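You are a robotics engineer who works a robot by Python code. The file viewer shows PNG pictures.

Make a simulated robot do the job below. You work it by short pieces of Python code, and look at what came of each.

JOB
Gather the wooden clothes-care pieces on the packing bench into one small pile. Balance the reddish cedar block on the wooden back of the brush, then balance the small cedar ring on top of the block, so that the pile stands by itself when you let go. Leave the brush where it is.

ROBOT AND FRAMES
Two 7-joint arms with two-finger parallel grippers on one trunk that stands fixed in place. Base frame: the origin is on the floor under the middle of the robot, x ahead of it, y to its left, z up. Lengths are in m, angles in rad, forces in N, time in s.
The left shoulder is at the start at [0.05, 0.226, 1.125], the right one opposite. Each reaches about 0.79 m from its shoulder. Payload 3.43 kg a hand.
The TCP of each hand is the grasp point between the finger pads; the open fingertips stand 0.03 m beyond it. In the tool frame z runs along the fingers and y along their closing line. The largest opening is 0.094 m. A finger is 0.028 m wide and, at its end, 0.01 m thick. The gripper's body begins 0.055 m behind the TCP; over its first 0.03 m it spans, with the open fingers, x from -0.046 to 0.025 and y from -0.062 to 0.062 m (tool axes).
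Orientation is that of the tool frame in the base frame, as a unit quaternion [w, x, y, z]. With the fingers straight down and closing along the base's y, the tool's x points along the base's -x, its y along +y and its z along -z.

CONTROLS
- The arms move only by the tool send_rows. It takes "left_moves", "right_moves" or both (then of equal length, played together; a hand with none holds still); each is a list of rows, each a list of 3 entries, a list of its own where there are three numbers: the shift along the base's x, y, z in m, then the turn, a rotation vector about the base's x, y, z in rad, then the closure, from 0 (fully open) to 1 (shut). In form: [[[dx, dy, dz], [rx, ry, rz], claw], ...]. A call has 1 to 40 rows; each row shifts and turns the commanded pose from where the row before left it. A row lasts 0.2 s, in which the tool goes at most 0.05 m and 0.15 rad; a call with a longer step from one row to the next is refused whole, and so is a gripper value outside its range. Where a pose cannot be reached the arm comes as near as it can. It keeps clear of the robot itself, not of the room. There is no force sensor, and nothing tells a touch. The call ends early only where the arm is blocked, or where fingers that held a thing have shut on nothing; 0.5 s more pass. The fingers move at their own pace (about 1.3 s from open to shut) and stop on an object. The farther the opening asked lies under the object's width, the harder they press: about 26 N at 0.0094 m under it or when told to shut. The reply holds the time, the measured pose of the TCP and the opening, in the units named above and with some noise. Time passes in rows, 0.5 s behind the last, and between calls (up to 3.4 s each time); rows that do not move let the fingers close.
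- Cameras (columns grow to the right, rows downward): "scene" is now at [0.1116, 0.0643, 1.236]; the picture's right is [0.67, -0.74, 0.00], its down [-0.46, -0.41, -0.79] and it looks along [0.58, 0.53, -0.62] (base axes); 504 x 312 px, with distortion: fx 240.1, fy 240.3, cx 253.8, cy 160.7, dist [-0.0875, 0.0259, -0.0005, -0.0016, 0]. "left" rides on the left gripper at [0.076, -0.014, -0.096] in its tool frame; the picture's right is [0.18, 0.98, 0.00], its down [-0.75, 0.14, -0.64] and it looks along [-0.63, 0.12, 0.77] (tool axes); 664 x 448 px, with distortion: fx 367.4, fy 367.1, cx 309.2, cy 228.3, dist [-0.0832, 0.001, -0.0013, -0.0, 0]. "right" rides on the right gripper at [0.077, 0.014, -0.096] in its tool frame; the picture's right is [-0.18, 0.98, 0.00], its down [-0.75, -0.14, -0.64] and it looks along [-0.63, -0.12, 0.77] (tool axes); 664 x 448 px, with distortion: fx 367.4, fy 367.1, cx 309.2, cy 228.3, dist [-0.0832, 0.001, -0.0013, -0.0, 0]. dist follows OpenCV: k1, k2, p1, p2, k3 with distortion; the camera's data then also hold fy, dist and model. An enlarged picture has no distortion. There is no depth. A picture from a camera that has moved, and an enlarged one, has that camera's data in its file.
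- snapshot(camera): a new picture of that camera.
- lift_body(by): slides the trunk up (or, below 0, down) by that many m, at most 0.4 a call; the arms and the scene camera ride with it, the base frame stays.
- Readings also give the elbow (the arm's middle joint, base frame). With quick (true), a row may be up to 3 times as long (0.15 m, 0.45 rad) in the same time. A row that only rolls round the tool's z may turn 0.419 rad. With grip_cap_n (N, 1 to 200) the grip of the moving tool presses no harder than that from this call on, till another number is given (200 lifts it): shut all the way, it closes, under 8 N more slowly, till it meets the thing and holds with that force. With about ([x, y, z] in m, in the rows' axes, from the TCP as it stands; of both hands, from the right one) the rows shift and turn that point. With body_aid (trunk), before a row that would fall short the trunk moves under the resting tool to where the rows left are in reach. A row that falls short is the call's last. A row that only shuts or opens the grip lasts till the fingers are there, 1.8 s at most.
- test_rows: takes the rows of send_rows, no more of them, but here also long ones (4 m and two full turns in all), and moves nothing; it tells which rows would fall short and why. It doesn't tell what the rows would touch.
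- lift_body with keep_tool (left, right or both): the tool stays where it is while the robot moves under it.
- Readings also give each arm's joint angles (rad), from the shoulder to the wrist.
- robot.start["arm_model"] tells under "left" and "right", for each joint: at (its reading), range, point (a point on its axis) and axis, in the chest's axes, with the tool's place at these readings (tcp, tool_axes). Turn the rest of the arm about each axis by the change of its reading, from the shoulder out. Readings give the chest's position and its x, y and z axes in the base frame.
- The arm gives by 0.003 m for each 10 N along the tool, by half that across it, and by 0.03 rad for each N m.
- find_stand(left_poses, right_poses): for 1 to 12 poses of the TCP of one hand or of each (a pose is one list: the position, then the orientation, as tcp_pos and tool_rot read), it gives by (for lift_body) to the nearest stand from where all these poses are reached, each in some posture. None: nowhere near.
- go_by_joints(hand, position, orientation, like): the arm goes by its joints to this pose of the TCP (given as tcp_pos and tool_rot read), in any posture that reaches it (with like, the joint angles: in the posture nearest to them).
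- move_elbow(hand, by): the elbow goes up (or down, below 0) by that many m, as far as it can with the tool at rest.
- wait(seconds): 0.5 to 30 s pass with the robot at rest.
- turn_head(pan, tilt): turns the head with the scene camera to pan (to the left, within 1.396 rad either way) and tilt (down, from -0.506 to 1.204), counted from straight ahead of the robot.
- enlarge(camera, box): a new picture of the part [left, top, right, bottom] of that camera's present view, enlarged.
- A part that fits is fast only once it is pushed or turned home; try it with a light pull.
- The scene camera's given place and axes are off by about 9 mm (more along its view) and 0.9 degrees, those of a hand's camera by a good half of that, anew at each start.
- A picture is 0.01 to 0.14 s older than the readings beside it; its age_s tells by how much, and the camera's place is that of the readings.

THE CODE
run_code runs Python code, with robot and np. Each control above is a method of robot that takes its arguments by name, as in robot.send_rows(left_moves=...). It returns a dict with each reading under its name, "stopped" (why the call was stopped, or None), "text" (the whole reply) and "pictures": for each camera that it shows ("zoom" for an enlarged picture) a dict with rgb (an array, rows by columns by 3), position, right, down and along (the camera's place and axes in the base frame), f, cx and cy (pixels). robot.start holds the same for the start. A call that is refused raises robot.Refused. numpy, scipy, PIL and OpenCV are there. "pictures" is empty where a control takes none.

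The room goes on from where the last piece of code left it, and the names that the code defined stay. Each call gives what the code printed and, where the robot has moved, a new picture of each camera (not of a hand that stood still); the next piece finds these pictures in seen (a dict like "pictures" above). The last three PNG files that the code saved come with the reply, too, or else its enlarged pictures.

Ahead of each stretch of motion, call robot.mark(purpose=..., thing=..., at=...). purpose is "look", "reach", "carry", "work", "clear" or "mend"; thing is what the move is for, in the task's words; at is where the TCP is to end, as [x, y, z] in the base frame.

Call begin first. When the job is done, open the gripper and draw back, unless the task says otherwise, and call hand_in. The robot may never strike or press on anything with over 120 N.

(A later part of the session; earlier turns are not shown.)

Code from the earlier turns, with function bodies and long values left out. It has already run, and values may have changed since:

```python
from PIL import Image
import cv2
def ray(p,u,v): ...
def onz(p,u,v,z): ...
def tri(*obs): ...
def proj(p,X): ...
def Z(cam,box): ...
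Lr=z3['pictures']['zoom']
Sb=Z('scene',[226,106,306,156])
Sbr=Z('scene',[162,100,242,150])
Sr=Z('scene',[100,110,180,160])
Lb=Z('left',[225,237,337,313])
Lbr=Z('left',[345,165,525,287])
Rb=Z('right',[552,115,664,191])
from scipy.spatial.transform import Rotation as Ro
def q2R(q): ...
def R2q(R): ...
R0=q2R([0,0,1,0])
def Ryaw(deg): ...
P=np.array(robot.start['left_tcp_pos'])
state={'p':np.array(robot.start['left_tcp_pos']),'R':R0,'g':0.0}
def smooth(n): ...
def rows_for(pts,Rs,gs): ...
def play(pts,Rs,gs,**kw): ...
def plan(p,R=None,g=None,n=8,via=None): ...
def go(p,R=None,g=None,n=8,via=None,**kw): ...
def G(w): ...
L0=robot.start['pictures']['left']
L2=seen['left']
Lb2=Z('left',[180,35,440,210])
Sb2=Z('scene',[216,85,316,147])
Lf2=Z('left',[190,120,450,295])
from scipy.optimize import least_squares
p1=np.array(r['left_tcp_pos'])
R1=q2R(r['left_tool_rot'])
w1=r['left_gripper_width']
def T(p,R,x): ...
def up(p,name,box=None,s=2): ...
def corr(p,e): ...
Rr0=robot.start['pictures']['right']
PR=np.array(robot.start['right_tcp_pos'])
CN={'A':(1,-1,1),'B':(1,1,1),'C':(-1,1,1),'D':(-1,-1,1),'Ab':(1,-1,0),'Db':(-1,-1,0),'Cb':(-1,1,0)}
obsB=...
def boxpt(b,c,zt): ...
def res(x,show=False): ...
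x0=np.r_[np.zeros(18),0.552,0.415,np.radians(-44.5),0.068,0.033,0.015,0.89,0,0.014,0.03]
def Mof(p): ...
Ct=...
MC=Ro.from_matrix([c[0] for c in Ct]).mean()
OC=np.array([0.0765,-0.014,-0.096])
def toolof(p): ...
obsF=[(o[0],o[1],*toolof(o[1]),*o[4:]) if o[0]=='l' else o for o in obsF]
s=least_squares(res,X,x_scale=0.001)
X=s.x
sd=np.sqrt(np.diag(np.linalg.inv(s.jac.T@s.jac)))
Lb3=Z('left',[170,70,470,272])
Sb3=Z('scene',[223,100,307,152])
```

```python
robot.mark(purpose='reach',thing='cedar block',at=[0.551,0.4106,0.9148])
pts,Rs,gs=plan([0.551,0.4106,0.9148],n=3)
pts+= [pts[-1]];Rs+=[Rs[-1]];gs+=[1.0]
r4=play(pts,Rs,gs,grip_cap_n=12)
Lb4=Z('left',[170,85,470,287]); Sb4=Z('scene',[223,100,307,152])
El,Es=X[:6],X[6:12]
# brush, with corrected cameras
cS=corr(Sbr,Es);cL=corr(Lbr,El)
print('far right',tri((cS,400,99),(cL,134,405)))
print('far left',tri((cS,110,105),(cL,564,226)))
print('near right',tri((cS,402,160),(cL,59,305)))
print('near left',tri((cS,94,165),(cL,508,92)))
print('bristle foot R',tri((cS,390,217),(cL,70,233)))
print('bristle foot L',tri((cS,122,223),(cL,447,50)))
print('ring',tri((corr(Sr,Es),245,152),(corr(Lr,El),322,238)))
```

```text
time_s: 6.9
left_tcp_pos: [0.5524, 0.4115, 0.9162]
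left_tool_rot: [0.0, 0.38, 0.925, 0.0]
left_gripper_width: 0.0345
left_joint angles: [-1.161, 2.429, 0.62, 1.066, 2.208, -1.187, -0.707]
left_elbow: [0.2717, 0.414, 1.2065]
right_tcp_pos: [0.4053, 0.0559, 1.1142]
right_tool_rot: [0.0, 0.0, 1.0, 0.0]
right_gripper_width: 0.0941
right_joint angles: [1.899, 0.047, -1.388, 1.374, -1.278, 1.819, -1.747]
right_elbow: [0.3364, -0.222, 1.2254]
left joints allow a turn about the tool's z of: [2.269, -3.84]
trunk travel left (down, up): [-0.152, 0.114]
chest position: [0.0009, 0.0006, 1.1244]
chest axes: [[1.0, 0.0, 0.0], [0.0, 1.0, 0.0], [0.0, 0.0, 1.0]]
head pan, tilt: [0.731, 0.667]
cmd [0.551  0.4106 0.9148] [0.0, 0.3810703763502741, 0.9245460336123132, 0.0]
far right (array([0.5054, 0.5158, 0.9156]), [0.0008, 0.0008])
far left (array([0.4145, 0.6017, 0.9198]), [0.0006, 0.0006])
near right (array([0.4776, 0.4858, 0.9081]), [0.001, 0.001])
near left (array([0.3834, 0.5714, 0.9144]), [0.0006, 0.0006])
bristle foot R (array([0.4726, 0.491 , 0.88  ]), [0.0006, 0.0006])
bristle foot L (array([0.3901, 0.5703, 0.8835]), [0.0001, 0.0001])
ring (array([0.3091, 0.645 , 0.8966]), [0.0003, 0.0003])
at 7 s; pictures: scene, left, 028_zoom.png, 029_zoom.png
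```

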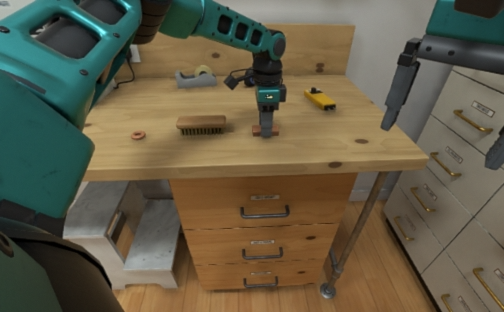

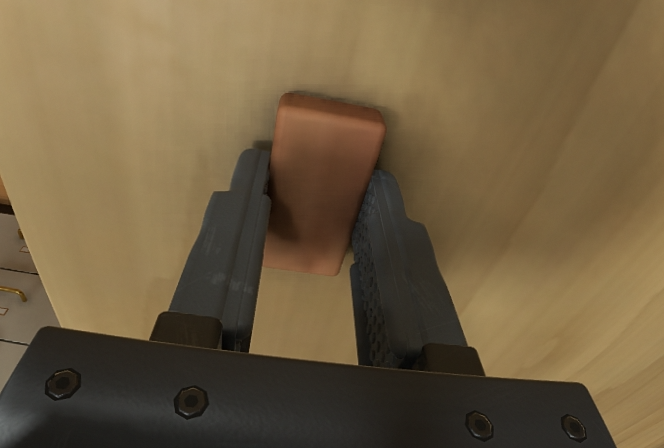

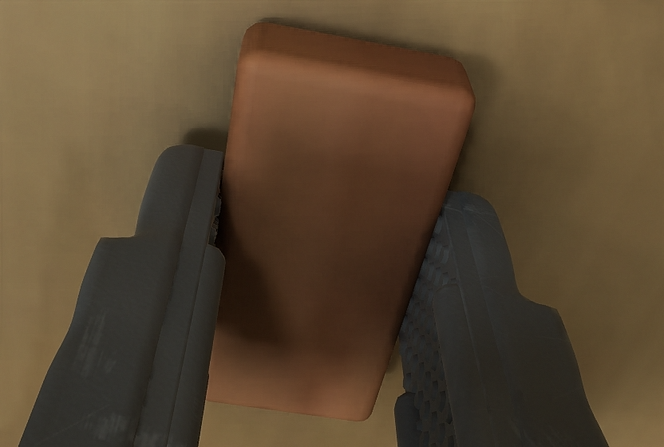

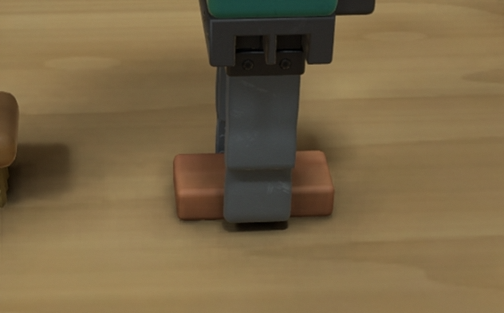

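```python
pl=plan([0.445,0.544,0.977],Ryaw(-44.8),n=11,via=[[0.551,0.4106,1.02],[0.47,0.513,1.02]])
for q in pl[0]: print(q,np.linalg.norm(q[:2]-state['p'][:2]))
robot.mark(purpose='carry',thing='cedar block',at=[0.445,0.544,0.954])
r5=play(*pl)
Lb5=Z('left',[120,10,520,300]); Sb5=Z('scene',[160,92,244,144])
```

```text
[0.5509 0.4107 0.9194] 8.663986953368962e-05
[0.5501 0.4117 0.9329] 0.0014119395456209096
[0.5465 0.4163 0.9534] 0.007255546041215342
[0.5372 0.428  0.9762] 0.022218722259791157
[0.5214 0.448  0.9941] 0.04765643821805964
[0.502  0.4725 1.0029] 0.07893705119969309
[0.4826 0.4969 1.0032] 0.11015697399185999
[0.4659 0.5179 0.9973] 0.13690135295104014
[0.4538 0.533  0.9884] 0.15624967179355093
[0.4471 0.5414 0.9803] 0.16709433938666055
[0.445 0.544 0.977] 0.17038650181279036
time_s: 9.4
left_tcp_pos: [0.4451, 0.5433, 0.9774]
left_tool_rot: [0.0, 0.381, 0.925, 0.0]
left_gripper_width: 0.0345
left_joint angles: [-0.749, 2.023, 0.468, 1.241, 1.995, -1.379, -0.888]
left_elbow: [0.158, 0.4952, 1.2142]
right_tcp_pos: [0.4053, 0.056, 1.1142]
right_tool_rot: [0.0, 0.0, 1.0, 0.001]
right_gripper_width: 0.0941
right_joint angles: [1.899, 0.047, -1.388, 1.374, -1.278, 1.819, -1.747]
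right_elbow: [0.3364, -0.222, 1.2254]
left joints allow a turn about the tool's z of: [2.094, -4.189]
trunk travel left (down, up): [-0.152, 0.114]
chest position: [0.0009, 0.0007, 1.1244]
chest axes: [[1.0, 0.0, 0.0], [0.0, 1.0, -0.0001], [0.0, 0.0001, 1.0]]
head pan, tilt: [0.731, 0.667]
cmd [0.445 0.544 0.977] [0.0, 0.38107037635027413, 0.9245460336123132, 0.0]
at 9 s; pictures: scene, left, 032_zoom.png, 033_zoom.png
```

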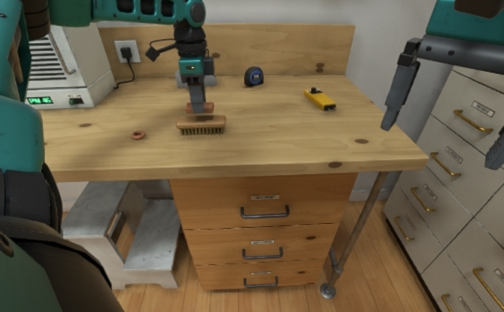

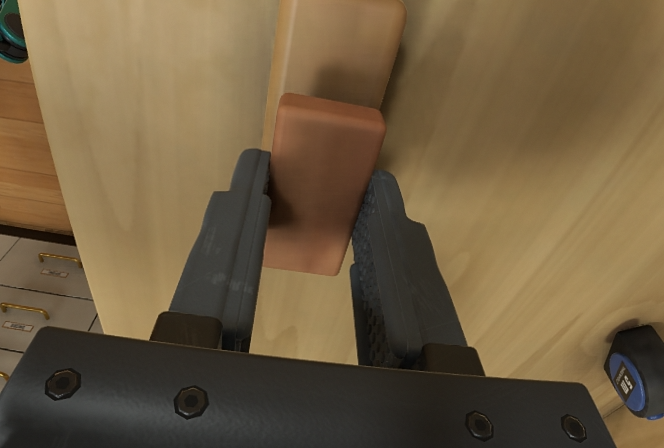

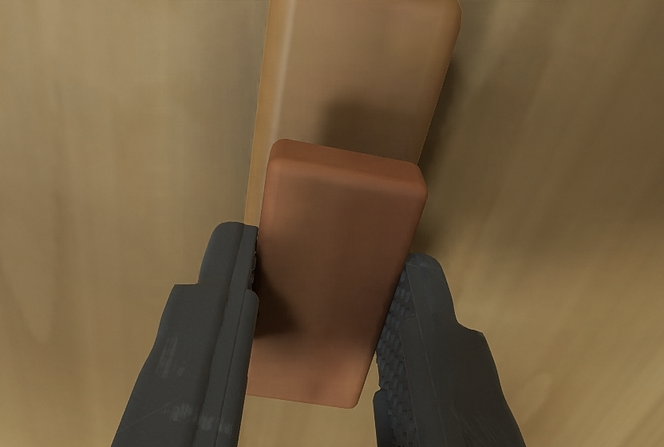

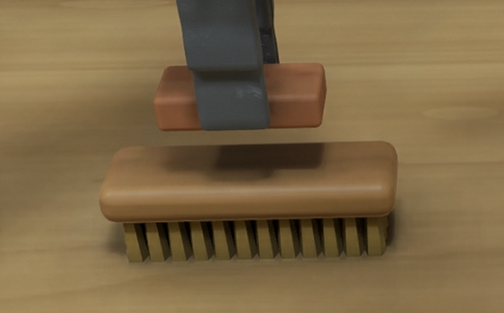

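```python
L5=seen['left']
up(Sb5,'a.png',(80,40,420,280),4)
up(Lb5,'b.png',(200,0,500,260),4)
up(Lbr,'c.png',None,2)
```

```text
at 9 s; pictures: a.png, b.png, c.png
```

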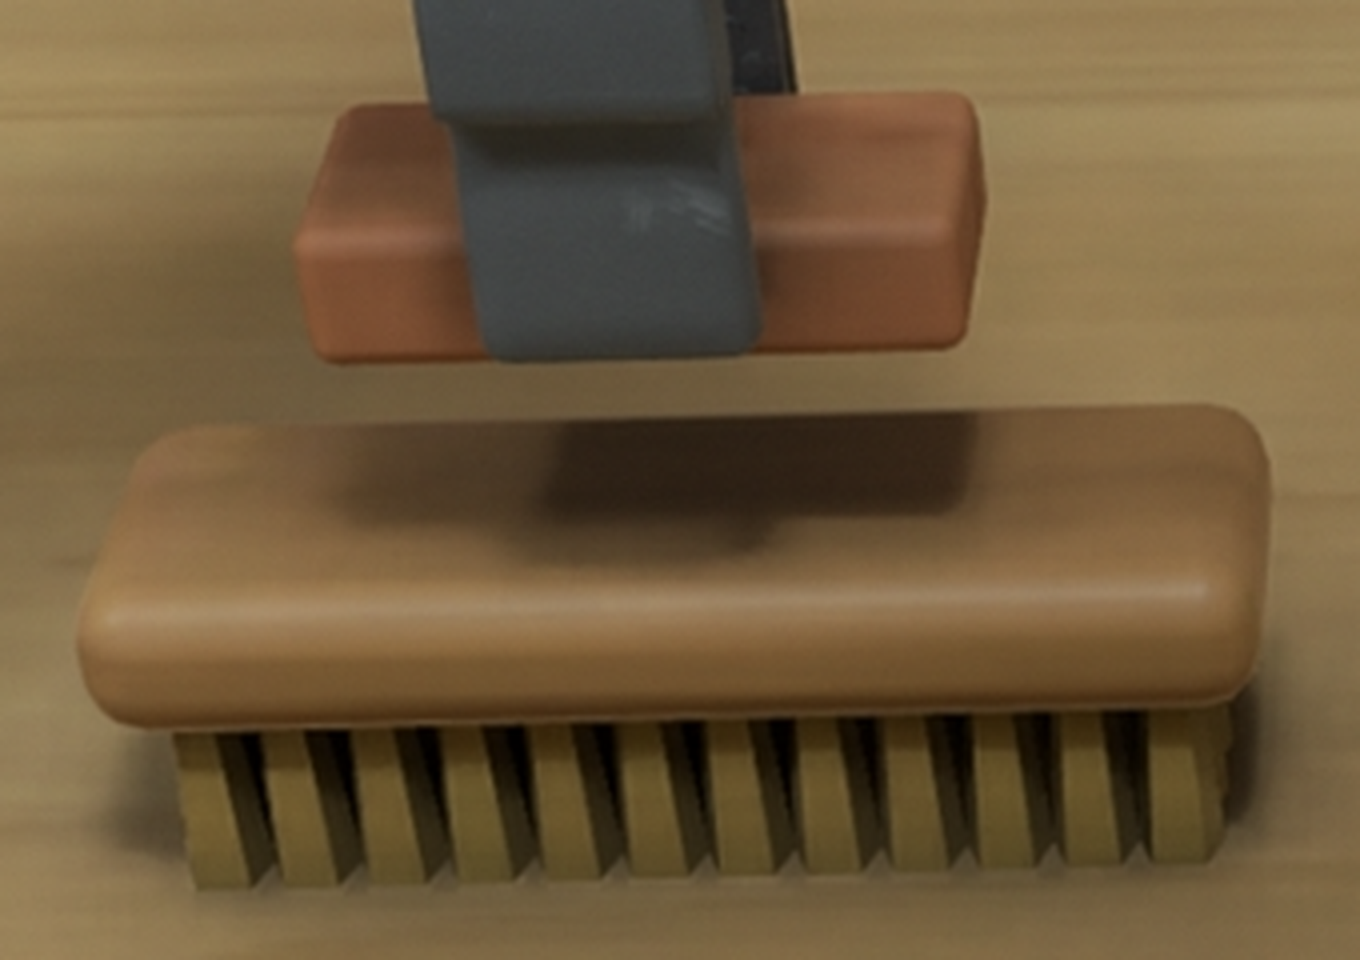

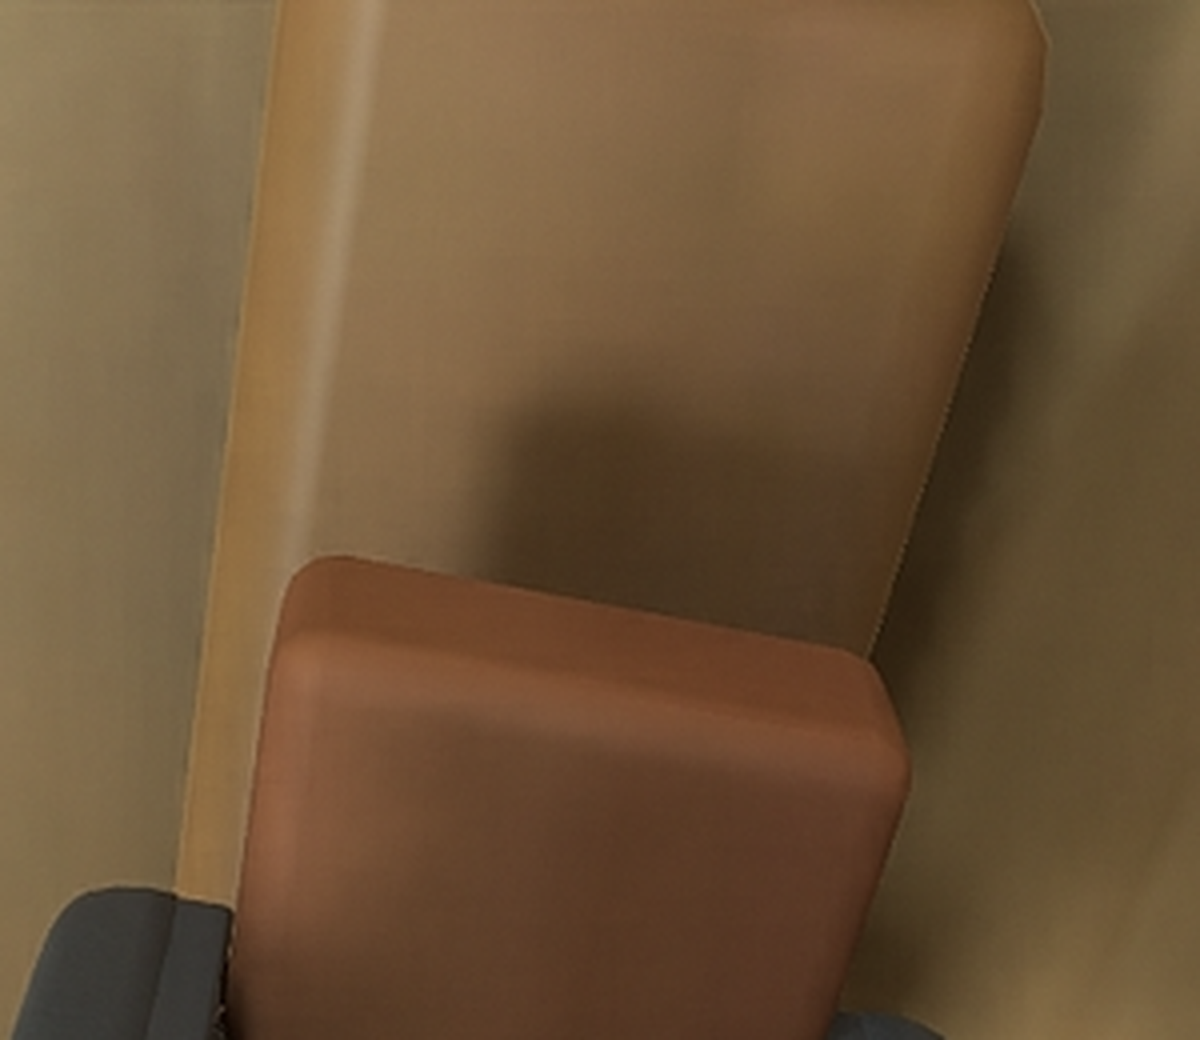

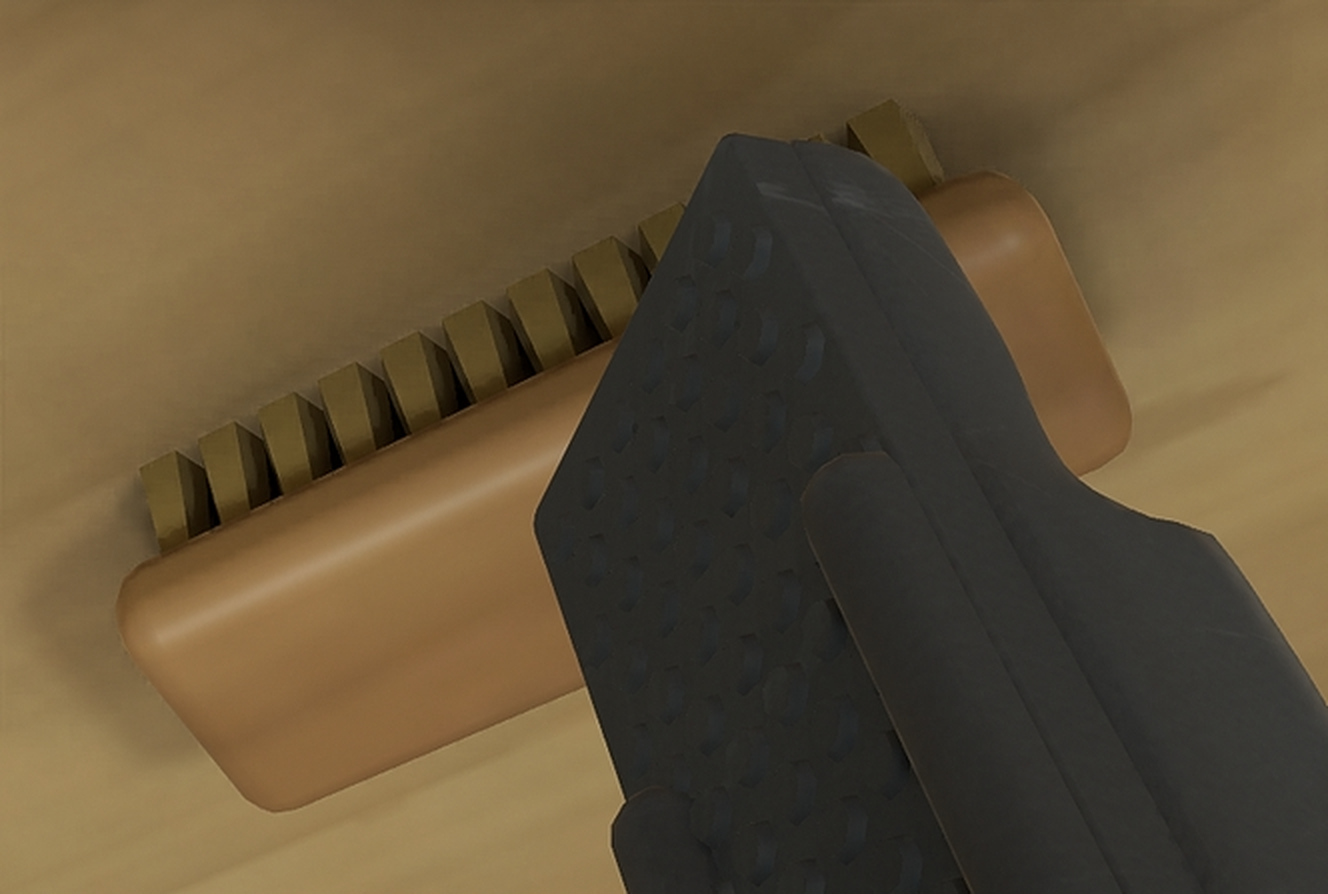

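```python
def U(pts,o=(0,0),s=1): return [((u+.5)/s-.5+o[0],(v+.5)/s-.5+o[1]) for u,v in pts]
def rays(p,uv):
    uv=np.array(uv,float);d=np.outer((uv[:,0]-p['cx'])/p['f'],p['right'])+np.outer((uv[:,1]-p['cy'])/p['f'],p['down'])+p['along']
    return p['position'],d/np.linalg.norm(d,axis=1)[:,None]
def silbox(p,uv,c,yaw,dims,rad):
    o,d=rays(p,uv);Rz=Ro.from_euler('z',-yaw).as_matrix();o=Rz@(o-c);d=d@Rz.T;h=np.array(dims)/2-rad
    def f(t):
        q=np.abs(o+d*t[:,None])-h
        return np.linalg.norm(np.maximum(q,0),axis=1)+np.minimum(q.max(1),0)-rad
    a=-(d@o)-0.1;b=a+0.2
    for i in range(45):
        m1=a+(b-a)*.382;m2=a+(b-a)*.618;k=f(m1)<f(m2);b=np.where(k,m2,b);a=np.where(k,a,m1)
    return f((a+b)/2)
sil=[('s',0,Sb5,'brush',U([(230,426),(600,418),(1000,408),(1200,403),(1250,421),(1270,480),(1259,645),(1240,692),(1100,711),(600,723),(170,731),(105,708),(79,640),(110,530),(140,461),(170,434)],(80,40),4)),
('s',0,Sb5,'held',U([(370,103),(850,92),(945,91),(976,110),(987,200),(968,330),(900,350),(400,365),(304,305),(293,250),(320,166)],(80,40),4)),
('l',3,Lb5,'brush',U([(275,10),(237,330),(205,620),(177,880),(873,655),(960,372),(1040,120),(1048,48),(1033,8)],(200,0),4)),
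('l',3,Lb5,'held',U([(234,890),(268,660),(290,582),(345,555),(600,604),(835,648),(893,708),(909,765),(880,872),(835,1020)],(200,0),4)+[(260,396.5),(340,407),(364,380)]),
('l',0,Lbr,'brush',U([(150,559),(400,438),(600,345),(940,186),(990,171),(1030,193),(1080,300),(1129,400),(1124,448),(1085,473),(575,689),(420,755),(300,807),(260,807),(190,725),(130,650),(117,605)],(0,0),2)),
('l',1,Lb2,'tab',U([(270,65),(500,113),(740,164),(785,210),(791,265),(700,650),(575,1125),(530,1180),(330,1147),(130,1113),(100,1070),(155,620),(213,160),(232,100)],(170,20),3)),
('l',2,Lb3,'tab',U([(535,44),(700,76),(870,110),(903,155),(910,195),(830,465),(735,755),(700,792),(570,774),(430,753),(404,715),(448,405),(491,100)],(0,0),2)),
('l',0,Lb,'tab',[(160,207),(280,146),(402,84),(425,86),(470,135),(510,178),(513,210),(505,237),(380,295),(250,356),(228,353),(185,314),(140,275),(139,240)]),
('s',0,Sb,'tab',[(175,124),(245,122.5),(315,121),(327,142),(331.5,170),(322,188.5),(245,190.5),(178,192.5),(166.5,170),(164.5,135)])]
def res2(x,show=False):
    E={'l':x[0:6],'s':x[6:12]};V=x[12:36].reshape(4,6)
    bt=x[36:39];L,W,H,rb=x[39:43];zt=x[43];bh=x[44:48];br=x[48:56];e,hx,tz=x[56:59]
    out=[]
    for c,vi,p,n,uv in sil:
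        q=corr(p,E[c]+(V[vi] if c=='l' else 0))
        if n=='tab': rr=silbox(q,uv,np.array([bt[0],bt[1],zt+H/2]),bt[2],(L,W,H),rb)
        if n=='held': rr=silbox(q,uv,np.array([bh[0],bh[1],bh[2]+H/2]),bh[3],(L,W,H),rb)
        if n=='brush': rr=silbox(q,uv,np.array([br[0],br[1],br[2]-br[6]/2]),br[3],br[4:7],br[7])
        out+=list(rr/0.0003)
        if show: print(c,vi,n,np.round(rr*1000,1))
    for c,p,pp,RR,w,sx,sy,o,u,v in obsF:
        if c=='r': continue
        q=corr(p,E[c]);Y=T(pp,RR,[sx*(hx if o==0 else 0.014),sy*(w/2+e+o),tz]);d=(Y-q['position'])@q['along']
        rr=(proj(q,Y)[0]-[u,v])/q['f']*d;out+=list(rr/(0.0004 if c=='l' else 0.001))
        if show: print('F',c,sx,sy,rr*1000)
    for c,k in (('l',.6),('s',1)):
        out+=list(E[c]/(k*np.array([.005,.005,.009,.009,.009,.009])))
    out+=list((V/np.array([.0006]*3+[.0012]*3)).ravel())
    out+=[(e-0.0005)/0.001,(hx-0.0135)/0.001,(tz-0.03)/0.001,(W-0.0348)/0.0004,((bh[2]-zt)-(0.9772-0.9155))/0.0007]
    out+=list((bh[:2]-bt[:2]-(np.array([0.445,0.544])-[0.551,0.4106]))/0.001)
    return np.array(out)
a0=np.radians(-44.8)
y0=np.r_[X[:12],np.zeros(24),0.551,0.4108,a0,0.07,0.035,0.015,0.002,0.881,0.445,0.544,0.943,a0,0.445,0.544,0.92,a0,0.13,0.045,0.018,0.006,X[25:28]]
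s2=least_squares(res2,y0,x_scale=0.001,diff_step=None,max_nfev=40);Y=s2.x;C2=np.linalg.inv(s2.jac.T@s2.jac);sd2=np.sqrt(np.diag(C2))
res2(Y,True)
print('El',Y[:6],'Es',Y[6:12]);print('tab',Y[36:44],sd2[36:44]);print('held',Y[44:48],np.degrees(Y[47]),sd2[44:48]);print('brush',Y[48:56],np.degrees(Y[51]),sd2[48:56]);print(Y[56:],s2.cost)
print('gap',Y[46]-Y[50],np.sqrt(C2[46,46]+C2[50,50]-2*C2[46,50]))
```

```text
s 0 brush [-0.  -0.1  0.   0.1  0.1 -0.  -0.3  0.1  0.3  0.2 -0.1 -0.3 -0.1  0.4
  0.1 -0.2]
s 0 held [ 0.   0.1  0.   0.   0.   0.1 -0.2  0.2 -0.1 -0.   0.1]
l 3 brush [ 0.1  0.2  0.1 -0.1  0.2  0.  -0.   0.  -0.1]
l 3 held [ 0.2 -0.  -0.1  0.  -0.   0.   0.1 -0.1 -0.1  0.2 -0.  -0.1 -0.2]
l 0 brush [-0.3  0.1 -0.1 -0.3  0.1  0.  -0.3  0.2  0.  -0.2 -0.2 -0.1  0.   0.3
 -0.1 -0.1  0.1]
l 1 tab [-0.  -0.1 -0.   0.  -0.3  0.2  0.1 -0.1 -0.1 -0.1 -0.1  0.   0.1 -0. ]
l 2 tab [ 0.   0.1  0.   0.1 -0.1  0.2 -0.1 -0.   0.1  0.   0.2 -0.  -0.1]
l 0 tab [ 0.1  0.2  0.2  0.4  0.1 -0.1  0.1  0.1  0.1  0.2  0.3  0.  -0.1 -0.1]
s 0 tab [-0.  -0.2 -0.3 -0.   0.  -0.2 -0.2 -0.2 -0.2 -0.1]
F l 1 -1 [ 0.0663 -0.0727]
F l 1 1 [-0.0031 -0.0497]
F l -1 1 [-0.1156 -0.2231]
F l 1 1 [ 0.2056 -0.0593]
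F l -1 1 [-0.0645  0.0551]
F l 1 -1 [-0.0373  0.0609]
F s 1 1 [ 0.9088 -0.0579]
F s 1 -1 [1.1424 0.0467]
F s -1 -1 [ 0.3568 -0.0427]
El [-0.0009 -0.0055  0.0069  0.0092 -0.0087 -0.0061] Es [ 0.0017  0.0053  0.0088 -0.0043  0.0056 -0.0022]
tab [ 0.5509  0.4103 -0.7828  0.0698  0.035   0.0161  0.0031  0.8812] [0.0005 0.0004 0.0036 0.0003 0.0002 0.0004 0.0004 0.0012]
held [ 0.4451  0.5434  0.9435 -0.7805] -44.71792488506688 [0.0006 0.0005 0.0012 0.0057]
brush [ 0.4447  0.5442  0.9189 -0.7841  0.1291  0.0477  0.018   0.007 ] -44.9279589756951 [0.0006 0.0005 0.0012 0.0035 0.0004 0.0003 0.0005 0.0004]
[0.0007 0.0136 0.0292] 25.429337875177062
gap 0.024627760741407823 0.00043221662920314995
at 9 s; pictures: none, as the robot has not moved
```

```python
robot.mark(purpose='carry',thing='cedar block',at=[0.4446,0.5446,0.9522])
r6=go([0.4446,0.5446,0.9522],n=5)
Lb6=Z('left',[120,10,520,300]); Sb6=Z('scene',[160,92,244,144]); Sr6=Z('scene',[117,122,159,148])
El,Es=Y[:6],Y[6:12]
print('ring',tri((corr(Sr,Es),245,152),(corr(Lr,El+Y[12:18]),322,238)))
```

```text
time_s: 10.9
left_tcp_pos: [0.4447, 0.546, 0.9519]
left_tool_rot: [0.0, 0.38, 0.925, 0.0]
left_gripper_width: 0.0345
left_joint angles: [-0.803, 2.014, 0.466, 1.248, 1.993, -1.319, -0.888]
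left_elbow: [0.1605, 0.4957, 1.2065]
right_tcp_pos: [0.4053, 0.056, 1.1142]
right_tool_rot: [0.0, 0.0, 1.0, 0.0]
right_gripper_width: 0.0941
right_joint angles: [1.899, 0.047, -1.388, 1.374, -1.278, 1.819, -1.747]
right_elbow: [0.3364, -0.222, 1.2254]
left joints allow a turn about the tool's z of: [2.094, -4.189]
trunk travel left (down, up): [-0.152, 0.114]
chest position: [0.0009, 0.0006, 1.1244]
chest axes: [[1.0, 0.0, 0.0], [0.0, 1.0, -0.0001], [0.0, 0.0001, 1.0]]
head pan, tilt: [0.731, 0.667]
cmd [0.4446 0.5446 0.9522] [0.0, 0.38107037635027413, 0.9245460336123132, 0.0]
ring (array([0.3088, 0.6448, 0.8941]), [0.0006, 0.0006])
at 11 s; pictures: scene, left, 036_zoom.png, 037_zoom.png, 038_zoom.png
```

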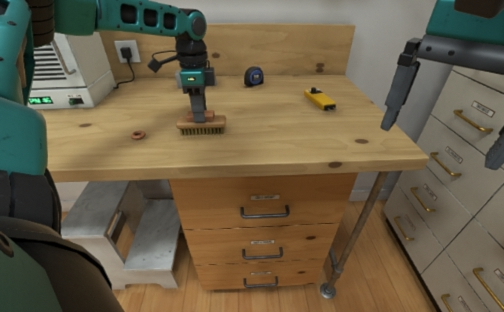

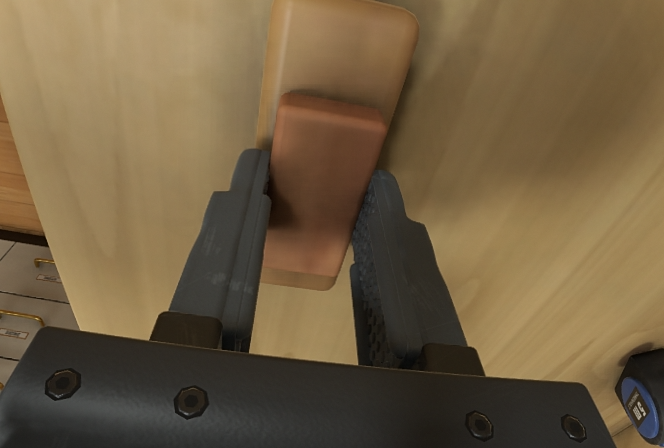

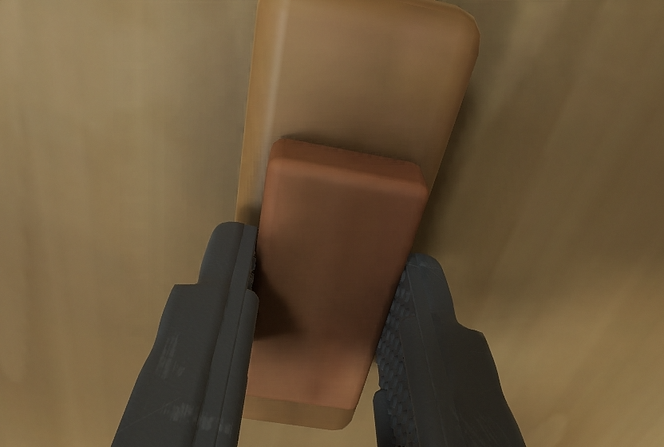

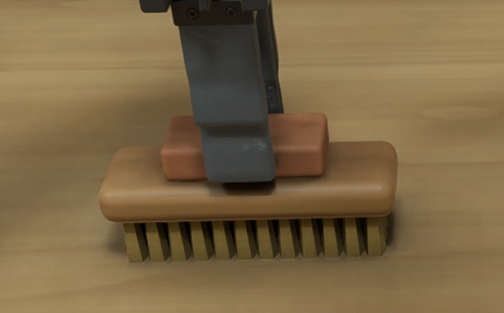

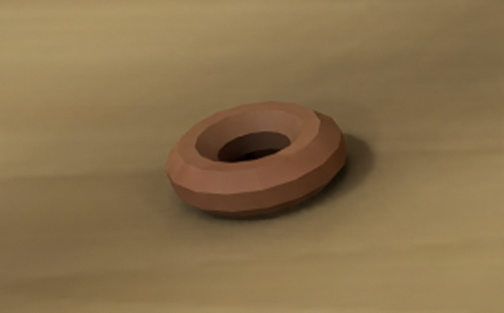

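```python
cs=corr(seen['scene'],Es)
for uv in [(23,109),(94,106),(115,86)]: print(onz(cs,*uv,0.881))
for z in (0.890,0.892,0.894):
    print(z,onz(corr(Sr6,Es),257,137,z),onz(corr(Lr,El+Y[12:18]),338,236,z))
a=onz(corr(Sr6,Es),165,168,0.887);b=onz(corr(Sr6,Es),346,148,0.887);print(a,b,(a+b)/2,np.linalg.norm(a-b))
print(np.abs(Sb6['rgb'][190:270,90:400].astype(float)-Sb5['rgb'][190:270,90:400]).mean())
g0=state['g'];state['g']=G(0.06)
pl=plan([0.310,0.648,0.950],n=12,via=[[0.4446,0.5446,1.04],[0.34,0.625,1.05],[0.310,0.648,0.99]])
for q in pl[0]: print(q,np.linalg.norm(q[:2]-state['p'][:2]))
print(robot.test_rows(left_moves=rows_for(*pl))['text'])
state['g']=g0
```

```text
[0.1243 1.1259 0.881 ]
[0.3003 0.9525 0.881 ]
[0.4272 1.0803 0.881 ]
0.89 [0.3133 0.6537 0.89  ] [0.3084 0.6511 0.89  ]
0.892 [0.3121 0.6502 0.892 ] [0.308  0.6493 0.892 ]
0.894 [0.3109 0.6467 0.894 ] [0.3075 0.6475 0.894 ]
[0.2943 0.6618 0.887 ] [0.3265 0.6391 0.887 ] [0.3104 0.6504 0.887 ] 0.039346457859367044
2.8001612903225808
[0.4445 0.5447 0.9564] 0.00011591187328704163
[0.4431 0.5457 0.9686] 0.0018627004213628863
[0.4373 0.5502 0.9866] 0.00924197838481522
[0.4237 0.5607 1.0053] 0.02641460324904269
[0.4026 0.5769 1.0183] 0.05300457221508962
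[0.3776 0.5961 1.0222] 0.08454580872136831
[0.3528 0.6152 1.0165] 0.11582944104494937
[0.332  0.6311 1.0026] 0.1419724516283086
[0.3183 0.6417 0.9841] 0.15930546790913774
[0.3118 0.6466 0.9663] 0.16742328026692188
[0.3101 0.6479 0.9542] 0.16957662036996218
[0.31  0.648 0.95 ] 0.16973131708674158
every row is in reach
at 11 s; pictures: scene
```

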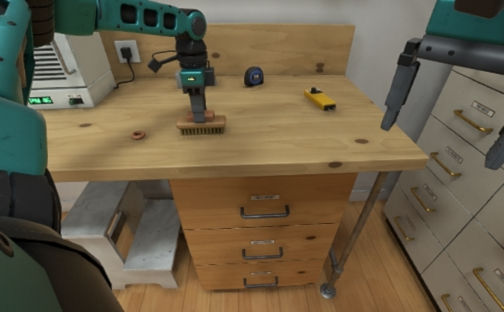

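```python
robot.mark(purpose='clear',thing='cedar block',at=[0.4446,0.5446,0.985])
p_=state['p'].copy();state['g']=G(0.064)
pts,Rs,gs=plan([0.4446,0.5446,0.985],n=3)
r7=play([p_]+pts,[state['R']]+Rs,[G(0.064)]+gs)
robot.mark(purpose='reach',thing='cedar ring',at=[0.309,0.649,0.914])
r8=go([0.309,0.649,0.942],n=9,via=[[0.37,0.602,1.01],[0.309,0.649,1.0]])
Lr8=Z('left',[215,80,425,222]); Sr8=Z('scene',[96,105,180,157]); Sb8=Z('scene',[160,92,244,144])
```

```text
time_s: 12.5
left_tcp_pos: [0.4457, 0.5457, 0.9857]
left_tool_rot: [0.001, 0.38, 0.925, 0.001]
left_gripper_width: 0.0641
left_joint angles: [-0.733, 2.025, 0.471, 1.234, 1.993, -1.4, -0.892]
left_elbow: [0.1599, 0.4948, 1.2173]
right_tcp_pos: [0.4053, 0.0559, 1.1142]
right_tool_rot: [0.0, 0.0, 1.0, 0.0]
right_gripper_width: 0.0941
right_joint angles: [1.899, 0.047, -1.388, 1.374, -1.278, 1.819, -1.747]
right_elbow: [0.3364, -0.222, 1.2254]
left joints allow a turn about the tool's z of: [2.094, -4.189]
trunk travel left (down, up): [-0.152, 0.114]
chest position: [0.0009, 0.0006, 1.1244]
chest axes: [[1.0, 0.0, 0.0], [0.0, 1.0, 0.0], [0.0, 0.0, 1.0]]
head pan, tilt: [0.731, 0.667]
cmd [0.4446 0.5446 0.985 ] [0.0, 0.38107037635027413, 0.9245460336123132, 0.0]
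time_s: 14.7
left_tcp_pos: [0.3101, 0.6486, 0.943]
left_tool_rot: [0.0, 0.38, 0.925, 0.001]
left_gripper_width: 0.0641
left_joint angles: [-0.206, 1.321, 0.571, 1.325, 1.236, -1.845, -1.171]
left_elbow: [0.0524, 0.5229, 1.0595]
right_tcp_pos: [0.4052, 0.056, 1.1142]
right_tool_rot: [0.0, 0.0, 1.0, 0.0]
right_gripper_width: 0.0941
right_joint angles: [1.899, 0.047, -1.389, 1.375, -1.279, 1.819, -1.747]
right_elbow: [0.3364, -0.222, 1.2254]
left joints allow a turn about the tool's z of: [1.745, -4.189]
trunk travel left (down, up): [-0.152, 0.114]
chest position: [-0.0004, -0.0009, 1.1234]
chest axes: [[1.0, 0.0, 0.0], [0.0, 1.0, 0.0], [0.0, 0.0, 1.0]]
head pan, tilt: [0.731, 0.667]
cmd [0.309 0.649 0.942] [0.0, 0.38107037635027413, 0.9245460336123132, 0.0]
at 15 s; pictures: scene, left, 044_zoom.png, 045_zoom.png, 046_zoom.png
```

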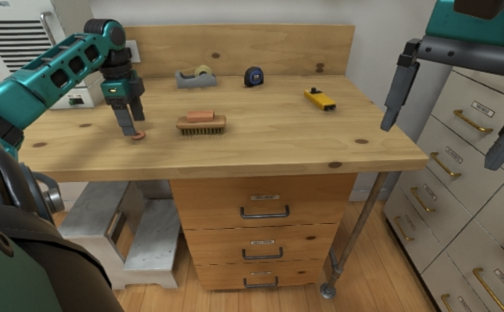

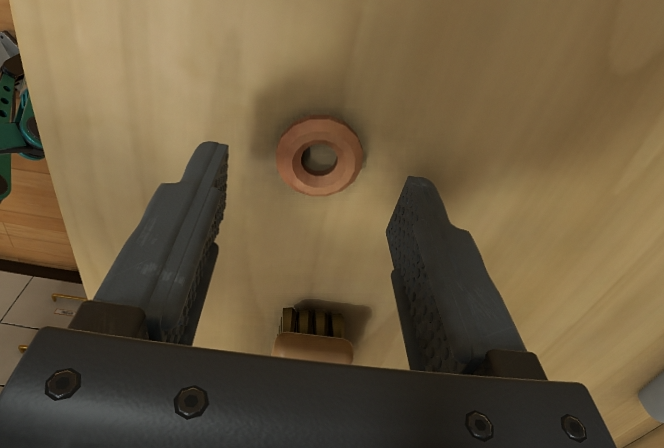

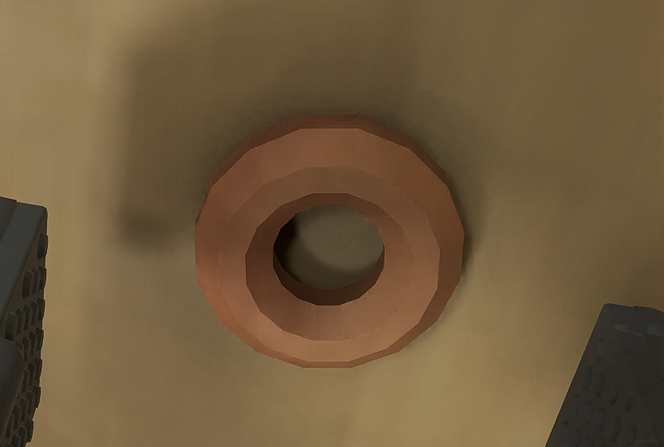

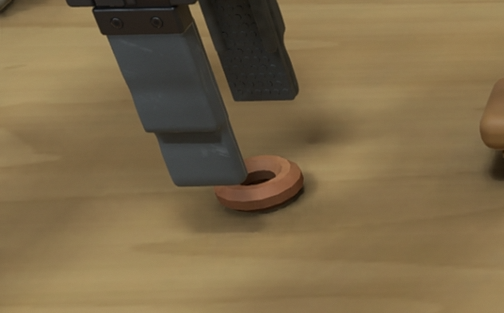

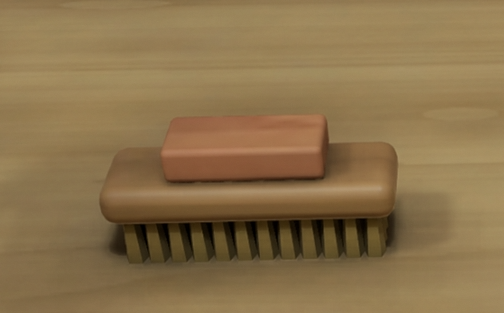

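```python
outer=[(300,129),(357,128),(409,148),(447,186),(464,234),(460,281),(437,322),(398,351),(351,368),(304,367),(257,350),(219,321),(196,280),(194,233),(211,186),(249,149)]
inner=[(313,193),(345,193),(377,205),(401,227),(411,255),(410,283),(398,311),(373,330),(345,340),(313,341),(283,331),(259,310),(246,284),(246,255),(258,227),(282,205)]
q8=corr(Lr8,El);print('tool by camera',toolof(Lr8)[0])
for z in (0.888,0.890,0.892):
    for pts in (outer,inner):
        c=np.array([onz(q8,*a,z) for a in pts]);m=c.mean(0);rr=np.linalg.norm(c-m,axis=1);print(z,m,rr.mean(),rr.std())
a=onz(q8,345,340,0.890)
for dz in (0.004,0.005,0.006,0.007): print(dz,proj(q8,a-[0,0,dz]),'seen (342,305)')
qs=corr(Sr8,Es);pt,Rt=toolof(Lr8)
for sx in (1,-1): print(proj(qs,T(pt,Rt,[sx*.0136,0.0327,0.0292])),proj(qs,T(pt,Rt,[sx*.014,-0.0407,0.0292])))
im=cv2.resize(Sr8['rgb'],None,fx=4,fy=4,interpolation=cv2.INTER_CUBIC)
for a in outer+inner:
    uv=proj(qs,onz(q8,*a,0.890))[0];cv2.circle(im,tuple(int(round(b*4+1.5)) for b in uv),2,(0,255,0),1)
for sx in (1,-1):
  for yy in (0.0327,-0.0407,-0.0327):
    uv=proj(qs,T(pt,Rt,[sx*.0136,yy,0.0292]))[0];cv2.circle(im,tuple(int(round(b*4+1.5)) for b in uv),3,(255,0,0),1)
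Image.fromarray(im[300:950,600:1350]).save('a.png')
```

```text
tool by camera [0.3081 0.6487 0.9421]
0.888 [0.31   0.6502 0.888 ] 0.019100886753500232 0.00010803968994625402
0.888 [0.3118 0.6492 0.888 ] 0.011976828529127487 0.0001201861874889332
0.89 [0.3091 0.6508 0.89  ] 0.018830476453651653 0.00010651017745135955
0.89 [0.3109 0.6498 0.89  ] 0.011807273165777513 0.00011848471763498052
0.892 [0.3081 0.6514 0.892 ] 0.01856006615380308 0.00010498066495638019
0.892 [0.3099 0.6504 0.892 ] 0.011637717802427543 0.00011678324778087506
0.004 [[344.3771 325.2821]] seen (342,305)
0.005 [[344.2286 321.6734]] seen (342,305)
0.006 [[344.0814 318.0975]] seen (342,305)
0.007 [[343.9355 314.5539]] seen (342,305)
[[232.5058 102.9424]] [[173.0271 187.475 ]]
[[291.7795 101.5463]] [[240.221 185.696]]
at 15 s; pictures: a.png
```

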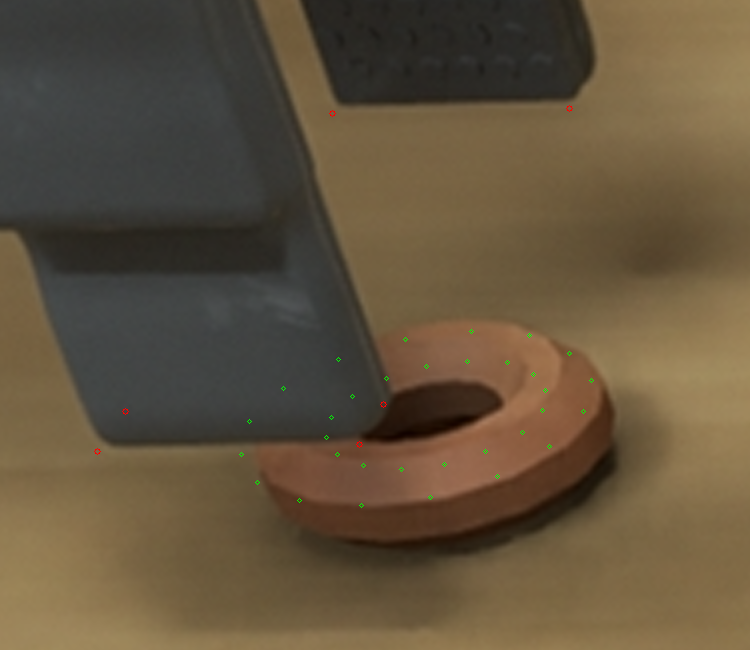

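```python
robot.mark(purpose='reach',thing='cedar ring',at=[0.3114,0.650,0.912])
pts,Rs,gs=plan([0.3114,0.650,0.912],n=4)
pts+= [pts[-1]];Rs+=[Rs[-1]];gs+=[1.0]
r9=play(pts,Rs,gs,grip_cap_n=10)
Lr9=Z('left',[215,105,425,247]); Sr9=Z('scene',[96,105,180,157])
```

```text
time_s: 17.7
left_tcp_pos: [0.3129, 0.6502, 0.9129]
left_tool_rot: [0.0, 0.38, 0.925, 0.0]
left_gripper_width: 0.0374
left_joint angles: [-0.199, 1.297, 0.501, 1.306, 1.227, -1.773, -1.176]
left_elbow: [0.0511, 0.5209, 1.0509]
right_tcp_pos: [0.4053, 0.0559, 1.1142]
right_tool_rot: [0.0, 0.0, 1.0, 0.0]
right_gripper_width: 0.0941
right_joint angles: [1.899, 0.047, -1.389, 1.375, -1.279, 1.819, -1.747]
right_elbow: [0.3364, -0.222, 1.2254]
left joints allow a turn about the tool's z of: [1.745, -4.189]
trunk travel left (down, up): [-0.152, 0.114]
chest position: [-0.0004, -0.0009, 1.1234]
chest axes: [[1.0, 0.0, 0.0], [0.0, 1.0, 0.0], [0.0, 0.0, 1.0]]
head pan, tilt: [0.731, 0.667]
cmd [0.3114 0.65   0.912 ] [0.0, 0.38107037635027413, 0.9245460336123132, 0.0]
at 18 s; pictures: scene, left, 049_zoom.png, 050_zoom.png
```

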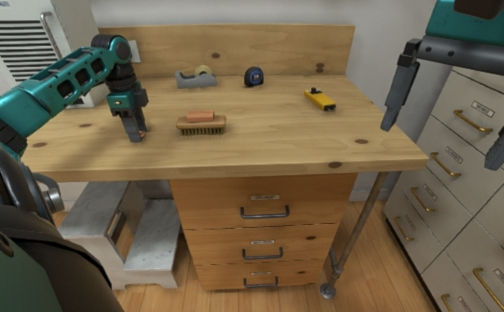

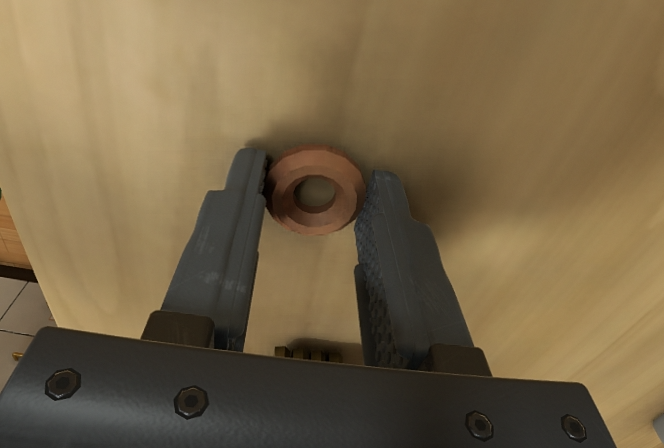

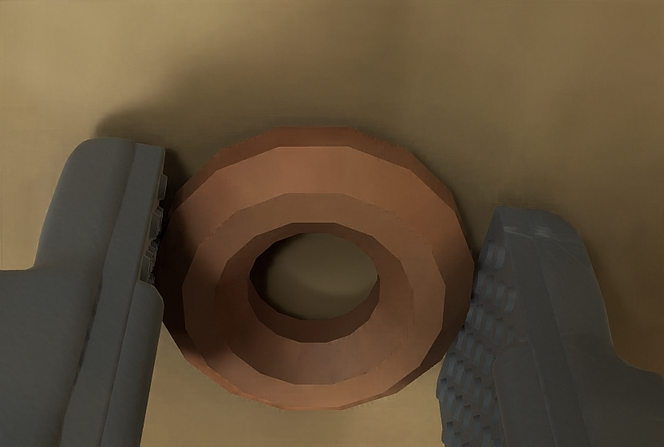

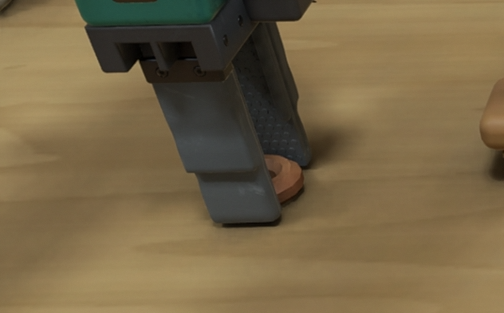

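```python
q9=corr(Lr9,El);pt,Rt=toolof(Lr9)
inn9=[(298,223),(340,224),(379,240),(404,265),(415,300),(411,332),(393,360),(366,378),(333,384),(296,383),(262,370),(234,349),(218,317),(218,282),(233,254),(261,232)]
c=np.array([onz(q9,*a,0.8906) for a in inn9]);m=c.mean(0);print(m,np.linalg.norm(c-m,axis=1).mean(),'in tool',Rt.inv().apply(m-pt),m-pt)
off=m-pt
tg=np.array([0.4448,0.5445,0.978]);tg[:2]-=np.clip(off[:2],-0.003,0.003)
pl=plan(tg,n=11,via=[[0.3114,0.650,1.02],[0.425,0.56,1.03]])
for q in pl[0]: print(q,np.linalg.norm(q[:2]-state['p'][:2]))
robot.mark(purpose='carry',thing='cedar ring',at=[float(tg[0]),float(tg[1]),0.966])
r10=play(*pl)
Lr10=Z('left',[215,105,425,247]); Lw10=Z('left',[150,50,490,280]); Sb10=Z('scene',[160,92,244,144])
```

```text
[0.3111 0.6511 0.8906] 0.011760898913135774 in tool [0.0003 0.0006 0.0215] [ 0.0002  0.0006 -0.0215]
[0.3115 0.6499 0.9168] 9.60195390287009e-05
[0.3126 0.649  0.9306] 0.0015457431300369045
[0.3175 0.6452 0.9516] 0.007755739356121273
[0.3294 0.6357 0.9752] 0.023015048947356707
[0.3493 0.6199 0.9947] 0.04836535108394728
[0.3739 0.6004 1.0059] 0.07981567382346931
[0.399  0.5805 1.0082] 0.11179939781740064
[0.4205 0.5633 1.0028] 0.1393731513052155
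[0.4355 0.5513 0.9924] 0.15856126278377555
[0.4428 0.5454 0.9821] 0.16793474983120885
[0.4446 0.5439 0.978 ] 0.17028985457943768
time_s: 20.2
left_tcp_pos: [0.4447, 0.5437, 0.978]
left_tool_rot: [0.0, 0.38, 0.925, 0.0]
left_gripper_width: 0.0374
left_joint angles: [-0.733, 2.035, 0.431, 1.243, 2.016, -1.365, -0.894]
left_elbow: [0.1596, 0.4944, 1.2192]
right_tcp_pos: [0.4053, 0.0559, 1.1142]
right_tool_rot: [0.0, 0.0, 1.0, 0.0]
right_gripper_width: 0.0941
right_joint angles: [1.897, 0.047, -1.389, 1.375, -1.279, 1.817, -1.747]
right_elbow: [0.3377, -0.22, 1.2273]
left joints allow a turn about the tool's z of: [2.094, -4.189]
trunk travel left (down, up): [-0.152, 0.114]
chest position: [-0.0003, -0.0009, 1.1239]
chest axes: [[1.0, 0.0, -0.0001], [0.0, 1.0, 0.0], [0.0001, 0.0, 1.0]]
head pan, tilt: [0.731, 0.667]
cmd [0.4446 0.5439 0.978 ] [0.0, 0.38107037635027413, 0.9245460336123132, 0.0]
at 20 s; pictures: scene, left, 053_zoom.png, 054_zoom.png, 055_zoom.png
```

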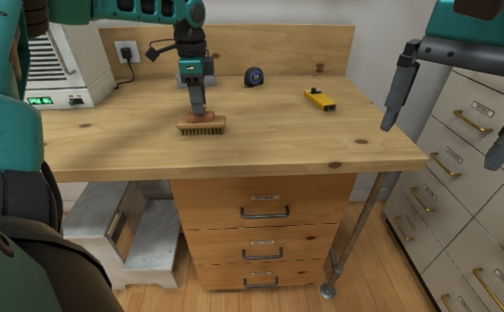

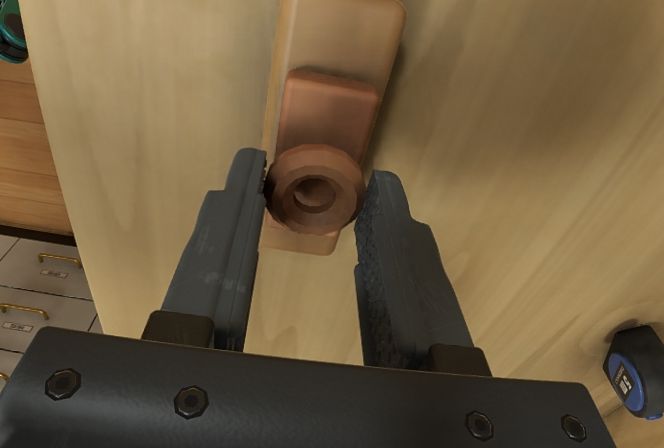

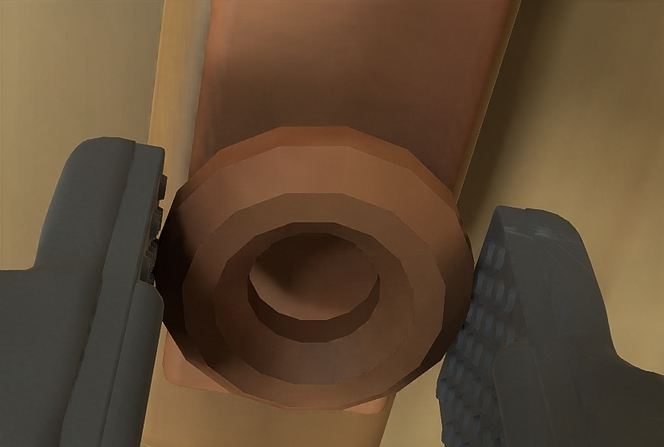

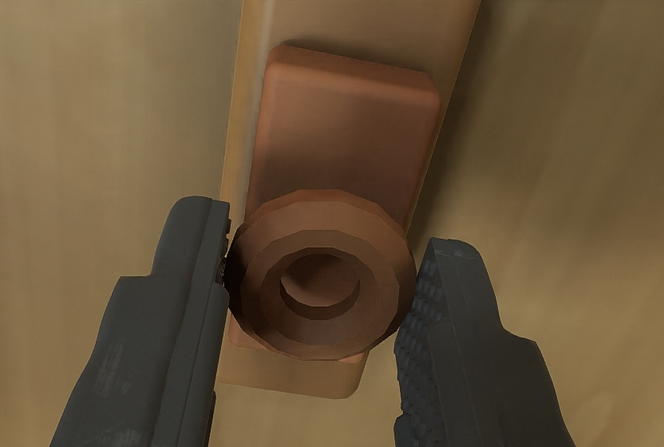

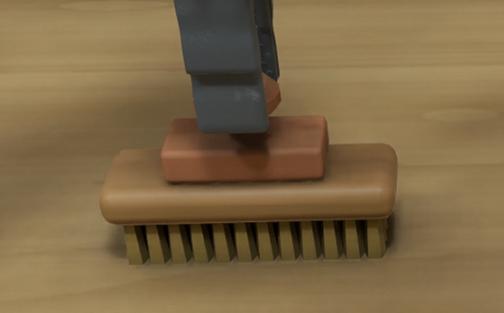

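```python
qw=corr(Lw10,El);qr=corr(Lr10,El);pt,Rt=toolof(Lw10)
ow=[(249,185),(256,130),(264,75),(270,53),(290,43),(355,57),(420,71),(436,87),(440,108),(425,160),(408,218)]
orr=[(163,360),(175,385),(215,393),(370,413),(386,402),(190,170),(212,10)]
def f(x): return np.r_[silbox(qw,ow,np.array([x[0],x[1],x[2]-0.008]),x[3],(0.0698,0.035,0.0161),0.003),silbox(qr,orr,np.array([x[0],x[1],x[2]-0.008]),x[3],(0.0698,0.035,0.0161),0.003)]*1000
s3=least_squares(f,[0.445,0.544,0.935,a0],x_scale=0.001);print(s3.x,np.degrees(s3.x[3]),np.round(s3.fun,2))
print('tool',pt,'ring',pt+off,'delta',s3.x[:2]-(pt+off)[:2],'tcp above block',pt[2]-s3.x[2],'at pick',toolof(Lr9)[0][2]-0.8812)
```

```text
[ 0.4448  0.5451  0.9348 -0.7799] -44.68344773688079 [-0.08  0.07  0.02 -0.26  0.35  0.15 -0.04 -0.16 -0.28 -0.08  0.13 -0.13
  0.11  0.36 -0.09 -0.24 -0.15 -0.08]
tool [0.4445 0.5444 0.9787] ring [0.4447 0.545  0.9572] delta [0.0001 0.0001] tcp above block 0.043957264836804955 at pick 0.030932654481580668
at 20 s; pictures: none, as the robot has not moved
```

```python
robot.mark(purpose='carry',thing='cedar ring',at=[0.4446,0.5438,0.9654])
r11=go([0.4446,0.5438,0.9654],n=4)
Lr11=Z('left',[215,105,425,247]); Lw11=Z('left',[150,50,490,280]); Sb11=Z('scene',[174,96,230,131])
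```

```text
time_s: 21.2
left_tcp_pos: [0.4468, 0.5443, 0.9659]
left_tool_rot: [0.0, 0.38, 0.925, 0.001]
left_gripper_width: 0.0374
left_joint angles: [-0.759, 2.032, 0.431, 1.246, 2.014, -1.335, -0.892]
left_elbow: [0.1589, 0.4919, 1.2169]
right_tcp_pos: [0.4051, 0.0559, 1.1143]
right_tool_rot: [0.0, 0.0, 1.0, 0.001]
right_gripper_width: 0.0941
right_joint angles: [1.897, 0.047, -1.389, 1.375, -1.279, 1.817, -1.747]
right_elbow: [0.3377, -0.22, 1.2273]
left joints allow a turn about the tool's z of: [2.094, -4.189]
trunk travel left (down, up): [-0.152, 0.114]
chest position: [0.0002, -0.0004, 1.1266]
chest axes: [[1.0, 0.0, 0.0002], [0.0, 1.0, 0.0001], [-0.0002, -0.0001, 1.0]]
head pan, tilt: [0.731, 0.667]
cmd [0.4446 0.5438 0.9654] [0.0, 0.38107037635027413, 0.9245460336123132, 0.0]
at 21 s; pictures: scene, left, 058_zoom.png, 059_zoom.png, 060_zoom.png
```

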